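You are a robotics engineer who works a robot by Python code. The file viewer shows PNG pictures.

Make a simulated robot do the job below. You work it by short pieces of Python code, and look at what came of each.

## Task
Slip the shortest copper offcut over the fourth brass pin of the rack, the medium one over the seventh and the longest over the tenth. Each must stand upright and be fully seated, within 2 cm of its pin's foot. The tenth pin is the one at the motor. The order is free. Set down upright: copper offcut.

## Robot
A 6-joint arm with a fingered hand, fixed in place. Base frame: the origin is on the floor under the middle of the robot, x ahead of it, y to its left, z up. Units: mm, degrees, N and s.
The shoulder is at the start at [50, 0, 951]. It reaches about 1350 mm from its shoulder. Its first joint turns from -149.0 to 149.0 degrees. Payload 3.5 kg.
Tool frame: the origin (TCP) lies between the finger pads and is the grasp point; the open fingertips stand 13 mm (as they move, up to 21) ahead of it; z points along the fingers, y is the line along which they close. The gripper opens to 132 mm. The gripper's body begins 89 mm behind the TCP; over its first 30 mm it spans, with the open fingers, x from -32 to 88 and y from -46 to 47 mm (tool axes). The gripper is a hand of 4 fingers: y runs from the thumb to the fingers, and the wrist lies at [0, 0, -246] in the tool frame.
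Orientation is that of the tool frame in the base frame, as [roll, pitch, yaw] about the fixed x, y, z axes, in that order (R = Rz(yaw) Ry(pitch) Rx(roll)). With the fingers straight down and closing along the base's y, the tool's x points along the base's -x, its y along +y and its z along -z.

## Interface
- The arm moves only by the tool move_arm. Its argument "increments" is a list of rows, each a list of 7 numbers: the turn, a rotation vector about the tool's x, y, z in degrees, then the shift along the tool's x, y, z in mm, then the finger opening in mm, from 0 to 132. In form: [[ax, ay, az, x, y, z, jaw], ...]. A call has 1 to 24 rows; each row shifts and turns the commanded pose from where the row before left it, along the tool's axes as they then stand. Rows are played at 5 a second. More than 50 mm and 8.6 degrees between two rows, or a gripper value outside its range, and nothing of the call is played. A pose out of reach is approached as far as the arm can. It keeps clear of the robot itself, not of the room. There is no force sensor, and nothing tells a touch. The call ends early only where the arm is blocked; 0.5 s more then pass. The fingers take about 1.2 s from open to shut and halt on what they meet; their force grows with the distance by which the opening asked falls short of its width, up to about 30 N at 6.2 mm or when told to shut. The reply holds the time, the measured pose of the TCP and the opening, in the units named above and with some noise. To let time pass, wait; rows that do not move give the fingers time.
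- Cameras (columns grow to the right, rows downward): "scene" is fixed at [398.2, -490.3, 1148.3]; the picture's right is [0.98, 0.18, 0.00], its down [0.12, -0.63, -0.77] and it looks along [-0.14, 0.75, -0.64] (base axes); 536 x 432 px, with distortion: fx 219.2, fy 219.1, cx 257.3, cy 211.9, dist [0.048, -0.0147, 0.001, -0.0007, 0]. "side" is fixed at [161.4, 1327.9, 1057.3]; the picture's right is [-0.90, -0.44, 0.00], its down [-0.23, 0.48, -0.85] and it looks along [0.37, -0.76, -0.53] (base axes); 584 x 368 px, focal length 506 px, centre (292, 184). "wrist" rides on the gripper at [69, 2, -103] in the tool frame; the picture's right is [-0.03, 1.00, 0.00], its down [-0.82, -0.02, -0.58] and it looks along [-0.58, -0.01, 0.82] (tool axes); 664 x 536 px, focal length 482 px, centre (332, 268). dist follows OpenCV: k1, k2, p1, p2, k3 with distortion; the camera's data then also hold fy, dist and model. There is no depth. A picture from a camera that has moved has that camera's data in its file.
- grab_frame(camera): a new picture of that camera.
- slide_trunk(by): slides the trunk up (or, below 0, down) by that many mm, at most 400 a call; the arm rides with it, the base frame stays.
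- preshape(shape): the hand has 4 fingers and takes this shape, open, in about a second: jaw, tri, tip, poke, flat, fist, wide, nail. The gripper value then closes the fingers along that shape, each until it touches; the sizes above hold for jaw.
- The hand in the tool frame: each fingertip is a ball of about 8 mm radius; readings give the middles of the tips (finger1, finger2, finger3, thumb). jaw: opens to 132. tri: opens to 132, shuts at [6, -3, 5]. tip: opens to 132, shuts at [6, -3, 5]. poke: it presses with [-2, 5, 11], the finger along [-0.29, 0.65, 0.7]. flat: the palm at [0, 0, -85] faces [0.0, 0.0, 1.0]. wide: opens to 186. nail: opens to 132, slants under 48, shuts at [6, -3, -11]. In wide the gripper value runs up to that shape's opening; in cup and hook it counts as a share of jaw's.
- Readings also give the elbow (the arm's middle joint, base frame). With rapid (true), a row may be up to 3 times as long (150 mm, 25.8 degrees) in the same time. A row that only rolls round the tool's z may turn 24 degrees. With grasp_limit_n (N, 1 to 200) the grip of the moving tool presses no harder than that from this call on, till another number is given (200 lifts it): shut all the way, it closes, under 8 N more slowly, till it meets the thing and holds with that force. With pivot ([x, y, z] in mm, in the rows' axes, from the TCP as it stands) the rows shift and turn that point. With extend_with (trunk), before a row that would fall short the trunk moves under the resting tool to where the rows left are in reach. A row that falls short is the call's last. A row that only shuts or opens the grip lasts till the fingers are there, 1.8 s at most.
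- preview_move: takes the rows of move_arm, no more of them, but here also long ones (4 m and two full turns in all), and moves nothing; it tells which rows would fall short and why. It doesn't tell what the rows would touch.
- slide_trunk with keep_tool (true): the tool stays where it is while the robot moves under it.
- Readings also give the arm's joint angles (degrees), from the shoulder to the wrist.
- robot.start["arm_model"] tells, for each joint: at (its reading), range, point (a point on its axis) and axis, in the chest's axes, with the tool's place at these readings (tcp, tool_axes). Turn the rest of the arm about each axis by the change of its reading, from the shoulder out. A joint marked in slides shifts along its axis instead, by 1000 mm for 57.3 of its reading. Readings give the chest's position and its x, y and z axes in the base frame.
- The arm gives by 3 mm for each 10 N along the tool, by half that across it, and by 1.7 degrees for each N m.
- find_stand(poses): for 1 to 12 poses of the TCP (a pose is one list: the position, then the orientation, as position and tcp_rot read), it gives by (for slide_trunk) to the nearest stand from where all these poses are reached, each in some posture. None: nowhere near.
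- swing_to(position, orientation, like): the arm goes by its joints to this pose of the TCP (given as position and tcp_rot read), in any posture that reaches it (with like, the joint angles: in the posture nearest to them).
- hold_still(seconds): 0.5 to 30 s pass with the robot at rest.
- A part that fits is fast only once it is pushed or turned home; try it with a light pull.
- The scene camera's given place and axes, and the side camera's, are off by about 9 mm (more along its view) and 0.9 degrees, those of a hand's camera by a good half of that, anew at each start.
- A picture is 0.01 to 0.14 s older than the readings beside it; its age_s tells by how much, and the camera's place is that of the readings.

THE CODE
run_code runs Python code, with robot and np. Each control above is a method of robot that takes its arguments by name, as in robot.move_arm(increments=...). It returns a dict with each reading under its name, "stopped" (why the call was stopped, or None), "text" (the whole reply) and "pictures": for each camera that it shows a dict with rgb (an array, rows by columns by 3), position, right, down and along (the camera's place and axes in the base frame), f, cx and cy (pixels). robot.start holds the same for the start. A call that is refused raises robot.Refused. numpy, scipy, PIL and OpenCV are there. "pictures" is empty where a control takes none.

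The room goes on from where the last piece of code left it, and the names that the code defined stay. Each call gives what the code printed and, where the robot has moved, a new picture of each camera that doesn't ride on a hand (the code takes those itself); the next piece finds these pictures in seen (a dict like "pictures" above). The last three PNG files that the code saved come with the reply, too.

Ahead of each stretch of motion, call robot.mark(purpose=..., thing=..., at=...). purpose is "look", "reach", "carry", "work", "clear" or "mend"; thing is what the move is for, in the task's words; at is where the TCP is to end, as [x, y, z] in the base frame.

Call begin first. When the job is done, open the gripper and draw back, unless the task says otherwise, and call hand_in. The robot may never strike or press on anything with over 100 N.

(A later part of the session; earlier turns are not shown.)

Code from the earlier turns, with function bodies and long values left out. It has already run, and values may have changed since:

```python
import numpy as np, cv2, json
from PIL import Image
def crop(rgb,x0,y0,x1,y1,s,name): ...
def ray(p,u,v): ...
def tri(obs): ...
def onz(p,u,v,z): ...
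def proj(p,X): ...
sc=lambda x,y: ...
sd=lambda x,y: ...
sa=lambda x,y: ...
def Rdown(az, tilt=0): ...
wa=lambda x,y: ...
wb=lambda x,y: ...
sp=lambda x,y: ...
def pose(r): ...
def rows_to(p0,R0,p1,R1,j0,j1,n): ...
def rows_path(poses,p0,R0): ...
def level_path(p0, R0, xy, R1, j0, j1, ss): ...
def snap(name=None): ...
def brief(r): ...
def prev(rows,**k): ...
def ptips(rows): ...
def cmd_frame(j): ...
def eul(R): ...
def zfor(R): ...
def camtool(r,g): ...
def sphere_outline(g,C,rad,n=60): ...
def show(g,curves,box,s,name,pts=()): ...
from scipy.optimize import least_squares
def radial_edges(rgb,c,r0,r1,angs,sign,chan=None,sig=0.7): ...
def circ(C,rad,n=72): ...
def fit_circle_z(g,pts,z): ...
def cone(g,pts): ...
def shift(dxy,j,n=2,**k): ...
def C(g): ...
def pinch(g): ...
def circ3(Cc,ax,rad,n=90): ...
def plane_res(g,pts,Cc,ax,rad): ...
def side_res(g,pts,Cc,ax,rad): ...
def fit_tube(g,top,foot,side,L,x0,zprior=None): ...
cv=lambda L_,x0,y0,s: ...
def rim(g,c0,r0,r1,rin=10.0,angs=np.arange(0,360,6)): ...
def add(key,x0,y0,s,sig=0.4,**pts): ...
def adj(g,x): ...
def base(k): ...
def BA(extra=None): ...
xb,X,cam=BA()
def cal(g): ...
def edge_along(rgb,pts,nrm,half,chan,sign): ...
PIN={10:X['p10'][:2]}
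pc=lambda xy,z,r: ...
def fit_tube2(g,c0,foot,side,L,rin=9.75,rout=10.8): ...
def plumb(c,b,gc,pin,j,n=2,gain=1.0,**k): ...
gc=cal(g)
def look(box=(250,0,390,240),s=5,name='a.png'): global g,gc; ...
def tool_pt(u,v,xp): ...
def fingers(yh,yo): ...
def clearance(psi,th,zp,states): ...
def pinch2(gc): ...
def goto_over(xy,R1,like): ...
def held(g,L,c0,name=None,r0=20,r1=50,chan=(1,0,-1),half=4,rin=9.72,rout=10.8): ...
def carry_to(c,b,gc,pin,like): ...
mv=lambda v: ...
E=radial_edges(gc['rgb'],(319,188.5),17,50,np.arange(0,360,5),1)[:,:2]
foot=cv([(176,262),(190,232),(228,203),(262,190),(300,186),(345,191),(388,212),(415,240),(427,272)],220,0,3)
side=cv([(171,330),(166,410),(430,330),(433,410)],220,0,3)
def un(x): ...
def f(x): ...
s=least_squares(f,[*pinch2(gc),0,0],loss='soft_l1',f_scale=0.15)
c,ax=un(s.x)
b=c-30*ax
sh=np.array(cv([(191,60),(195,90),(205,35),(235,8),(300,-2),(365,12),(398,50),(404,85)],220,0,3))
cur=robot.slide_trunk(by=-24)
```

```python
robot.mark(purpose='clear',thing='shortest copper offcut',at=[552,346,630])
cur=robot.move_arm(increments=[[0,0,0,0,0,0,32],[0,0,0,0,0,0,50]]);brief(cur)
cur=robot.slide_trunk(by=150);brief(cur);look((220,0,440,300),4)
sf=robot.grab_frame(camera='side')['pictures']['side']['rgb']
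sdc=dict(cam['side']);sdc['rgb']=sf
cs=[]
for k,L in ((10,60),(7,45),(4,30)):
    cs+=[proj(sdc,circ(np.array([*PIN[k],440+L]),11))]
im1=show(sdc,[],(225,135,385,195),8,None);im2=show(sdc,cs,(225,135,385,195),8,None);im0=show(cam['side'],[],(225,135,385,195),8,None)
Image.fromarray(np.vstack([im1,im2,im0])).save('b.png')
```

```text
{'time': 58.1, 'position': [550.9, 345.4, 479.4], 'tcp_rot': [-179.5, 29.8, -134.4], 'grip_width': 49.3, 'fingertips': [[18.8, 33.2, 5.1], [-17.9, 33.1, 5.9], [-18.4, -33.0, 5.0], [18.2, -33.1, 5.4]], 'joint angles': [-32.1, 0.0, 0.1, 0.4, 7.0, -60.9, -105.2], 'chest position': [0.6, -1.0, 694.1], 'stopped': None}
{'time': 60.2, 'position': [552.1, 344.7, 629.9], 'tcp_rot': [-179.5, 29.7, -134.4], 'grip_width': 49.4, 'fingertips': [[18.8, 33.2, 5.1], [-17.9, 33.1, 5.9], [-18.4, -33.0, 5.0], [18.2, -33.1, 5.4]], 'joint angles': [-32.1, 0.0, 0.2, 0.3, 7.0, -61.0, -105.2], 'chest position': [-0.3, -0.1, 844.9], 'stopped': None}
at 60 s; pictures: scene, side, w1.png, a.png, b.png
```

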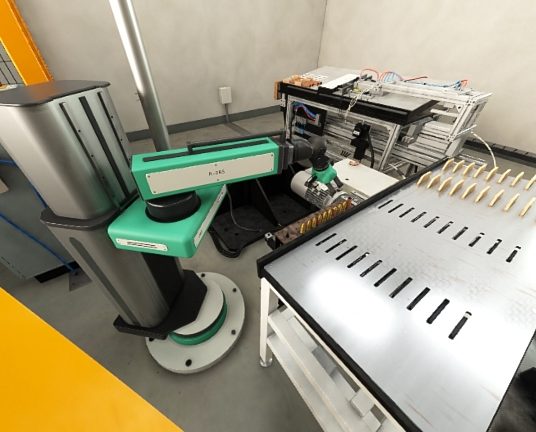

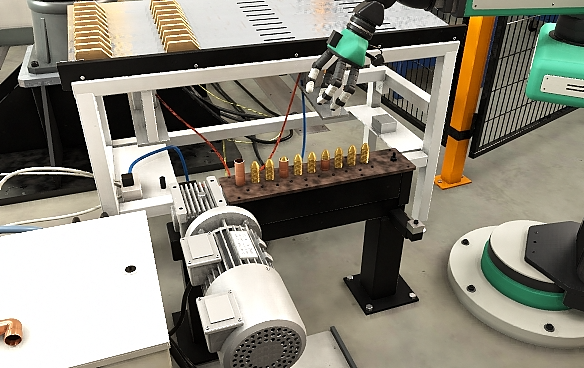

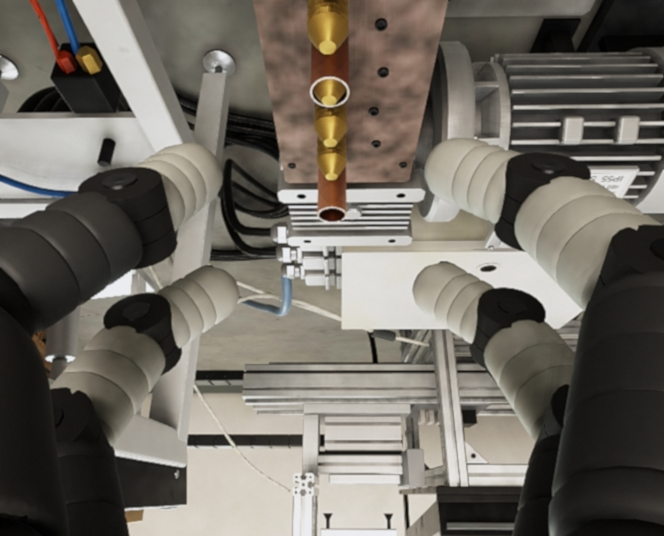

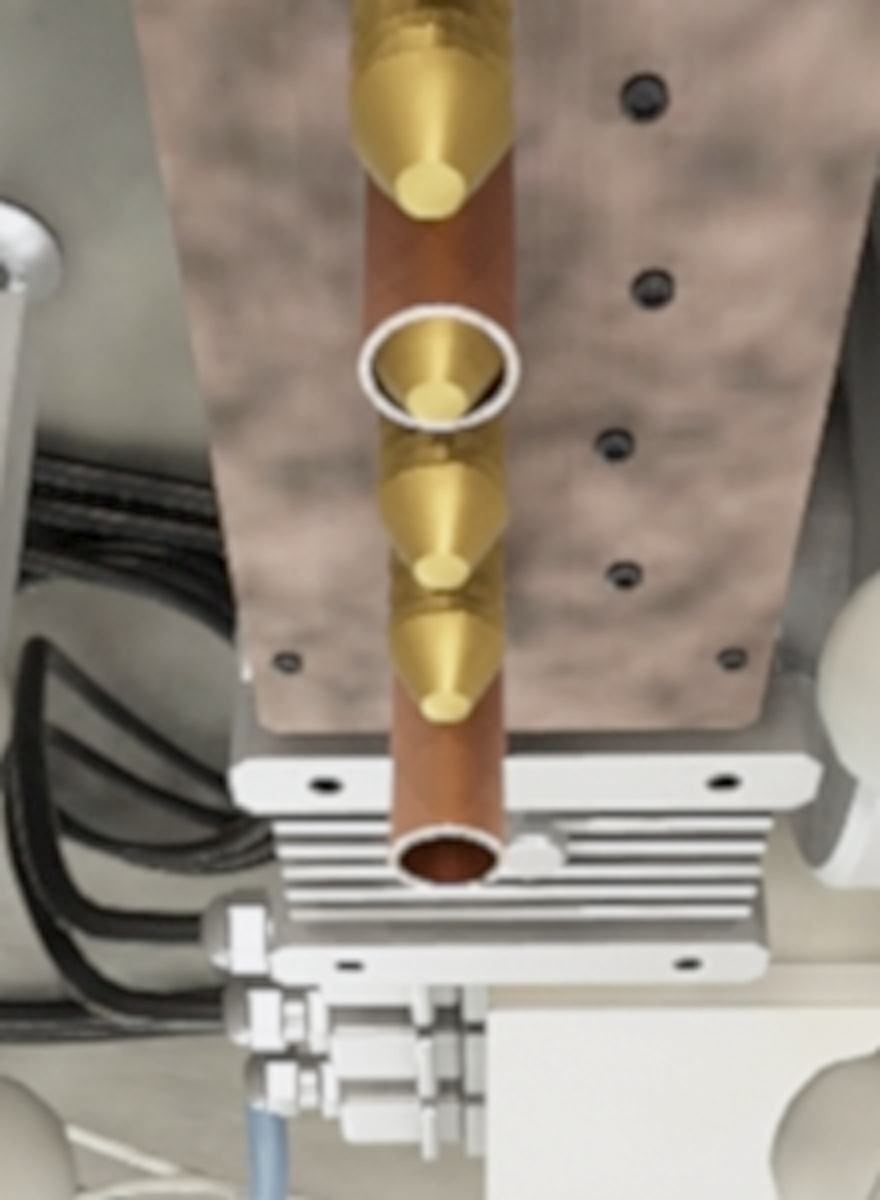

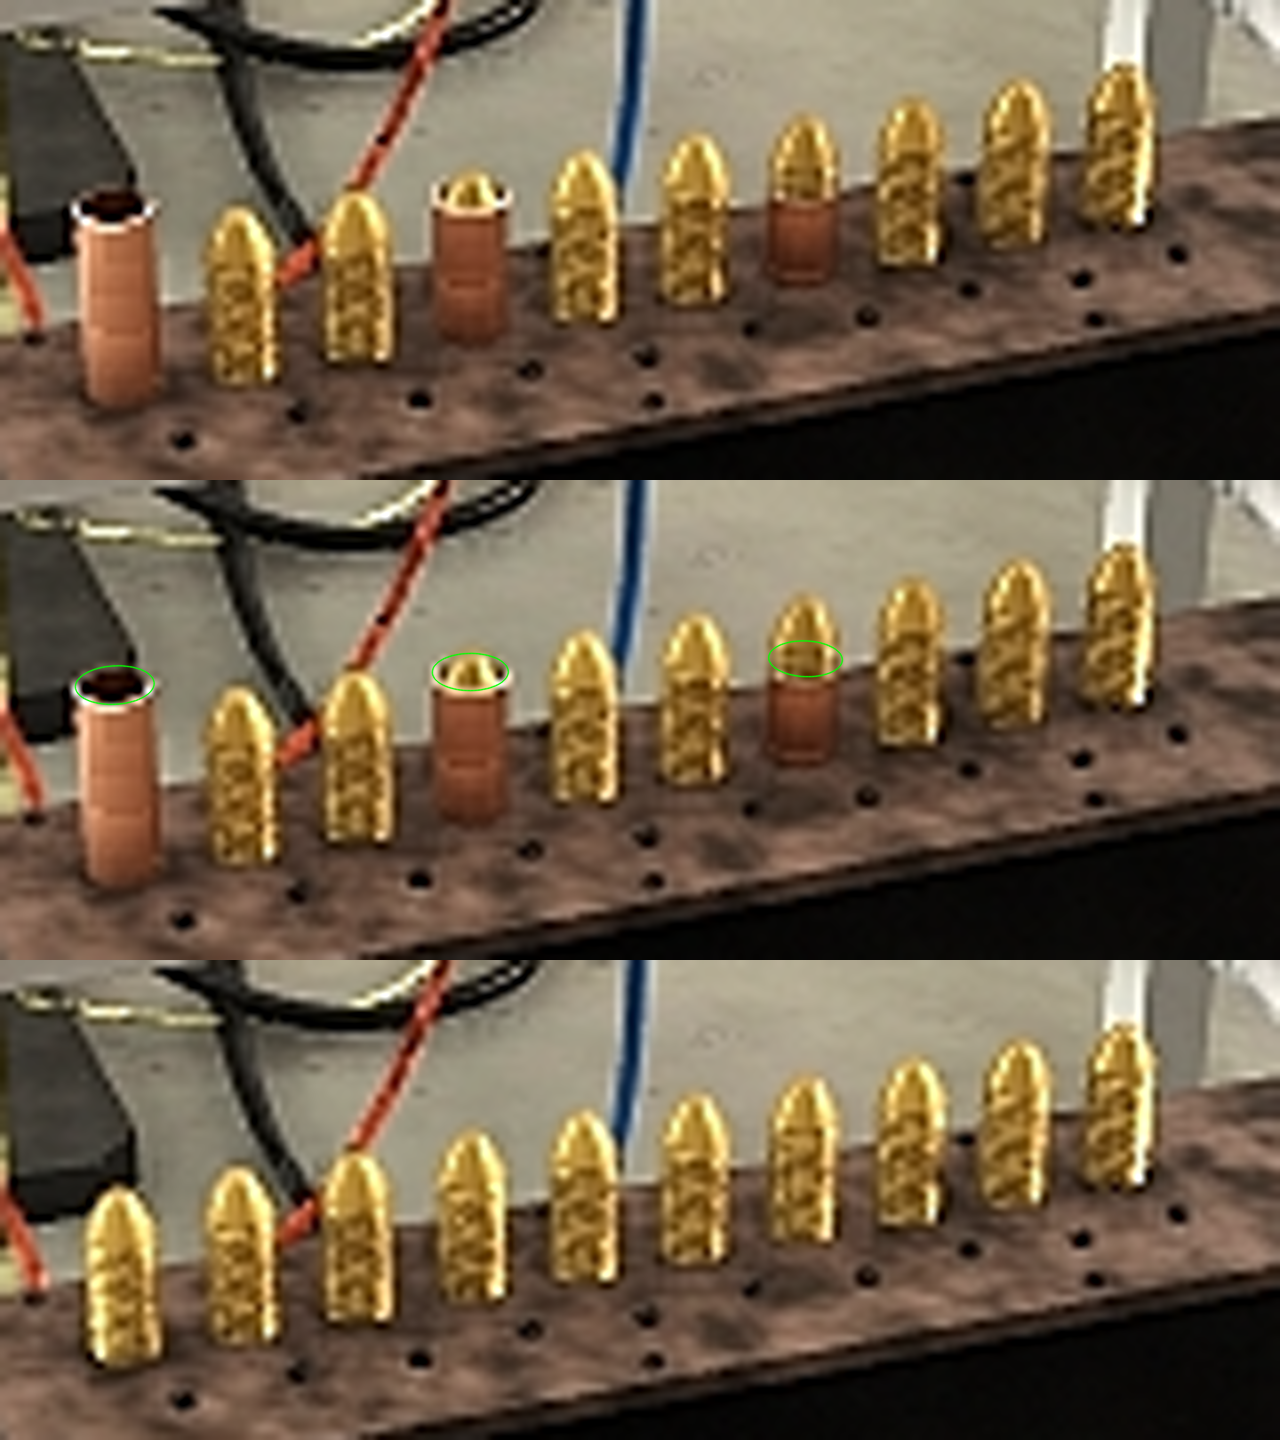

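Request:
hand_in()

```text
Handed in.
```

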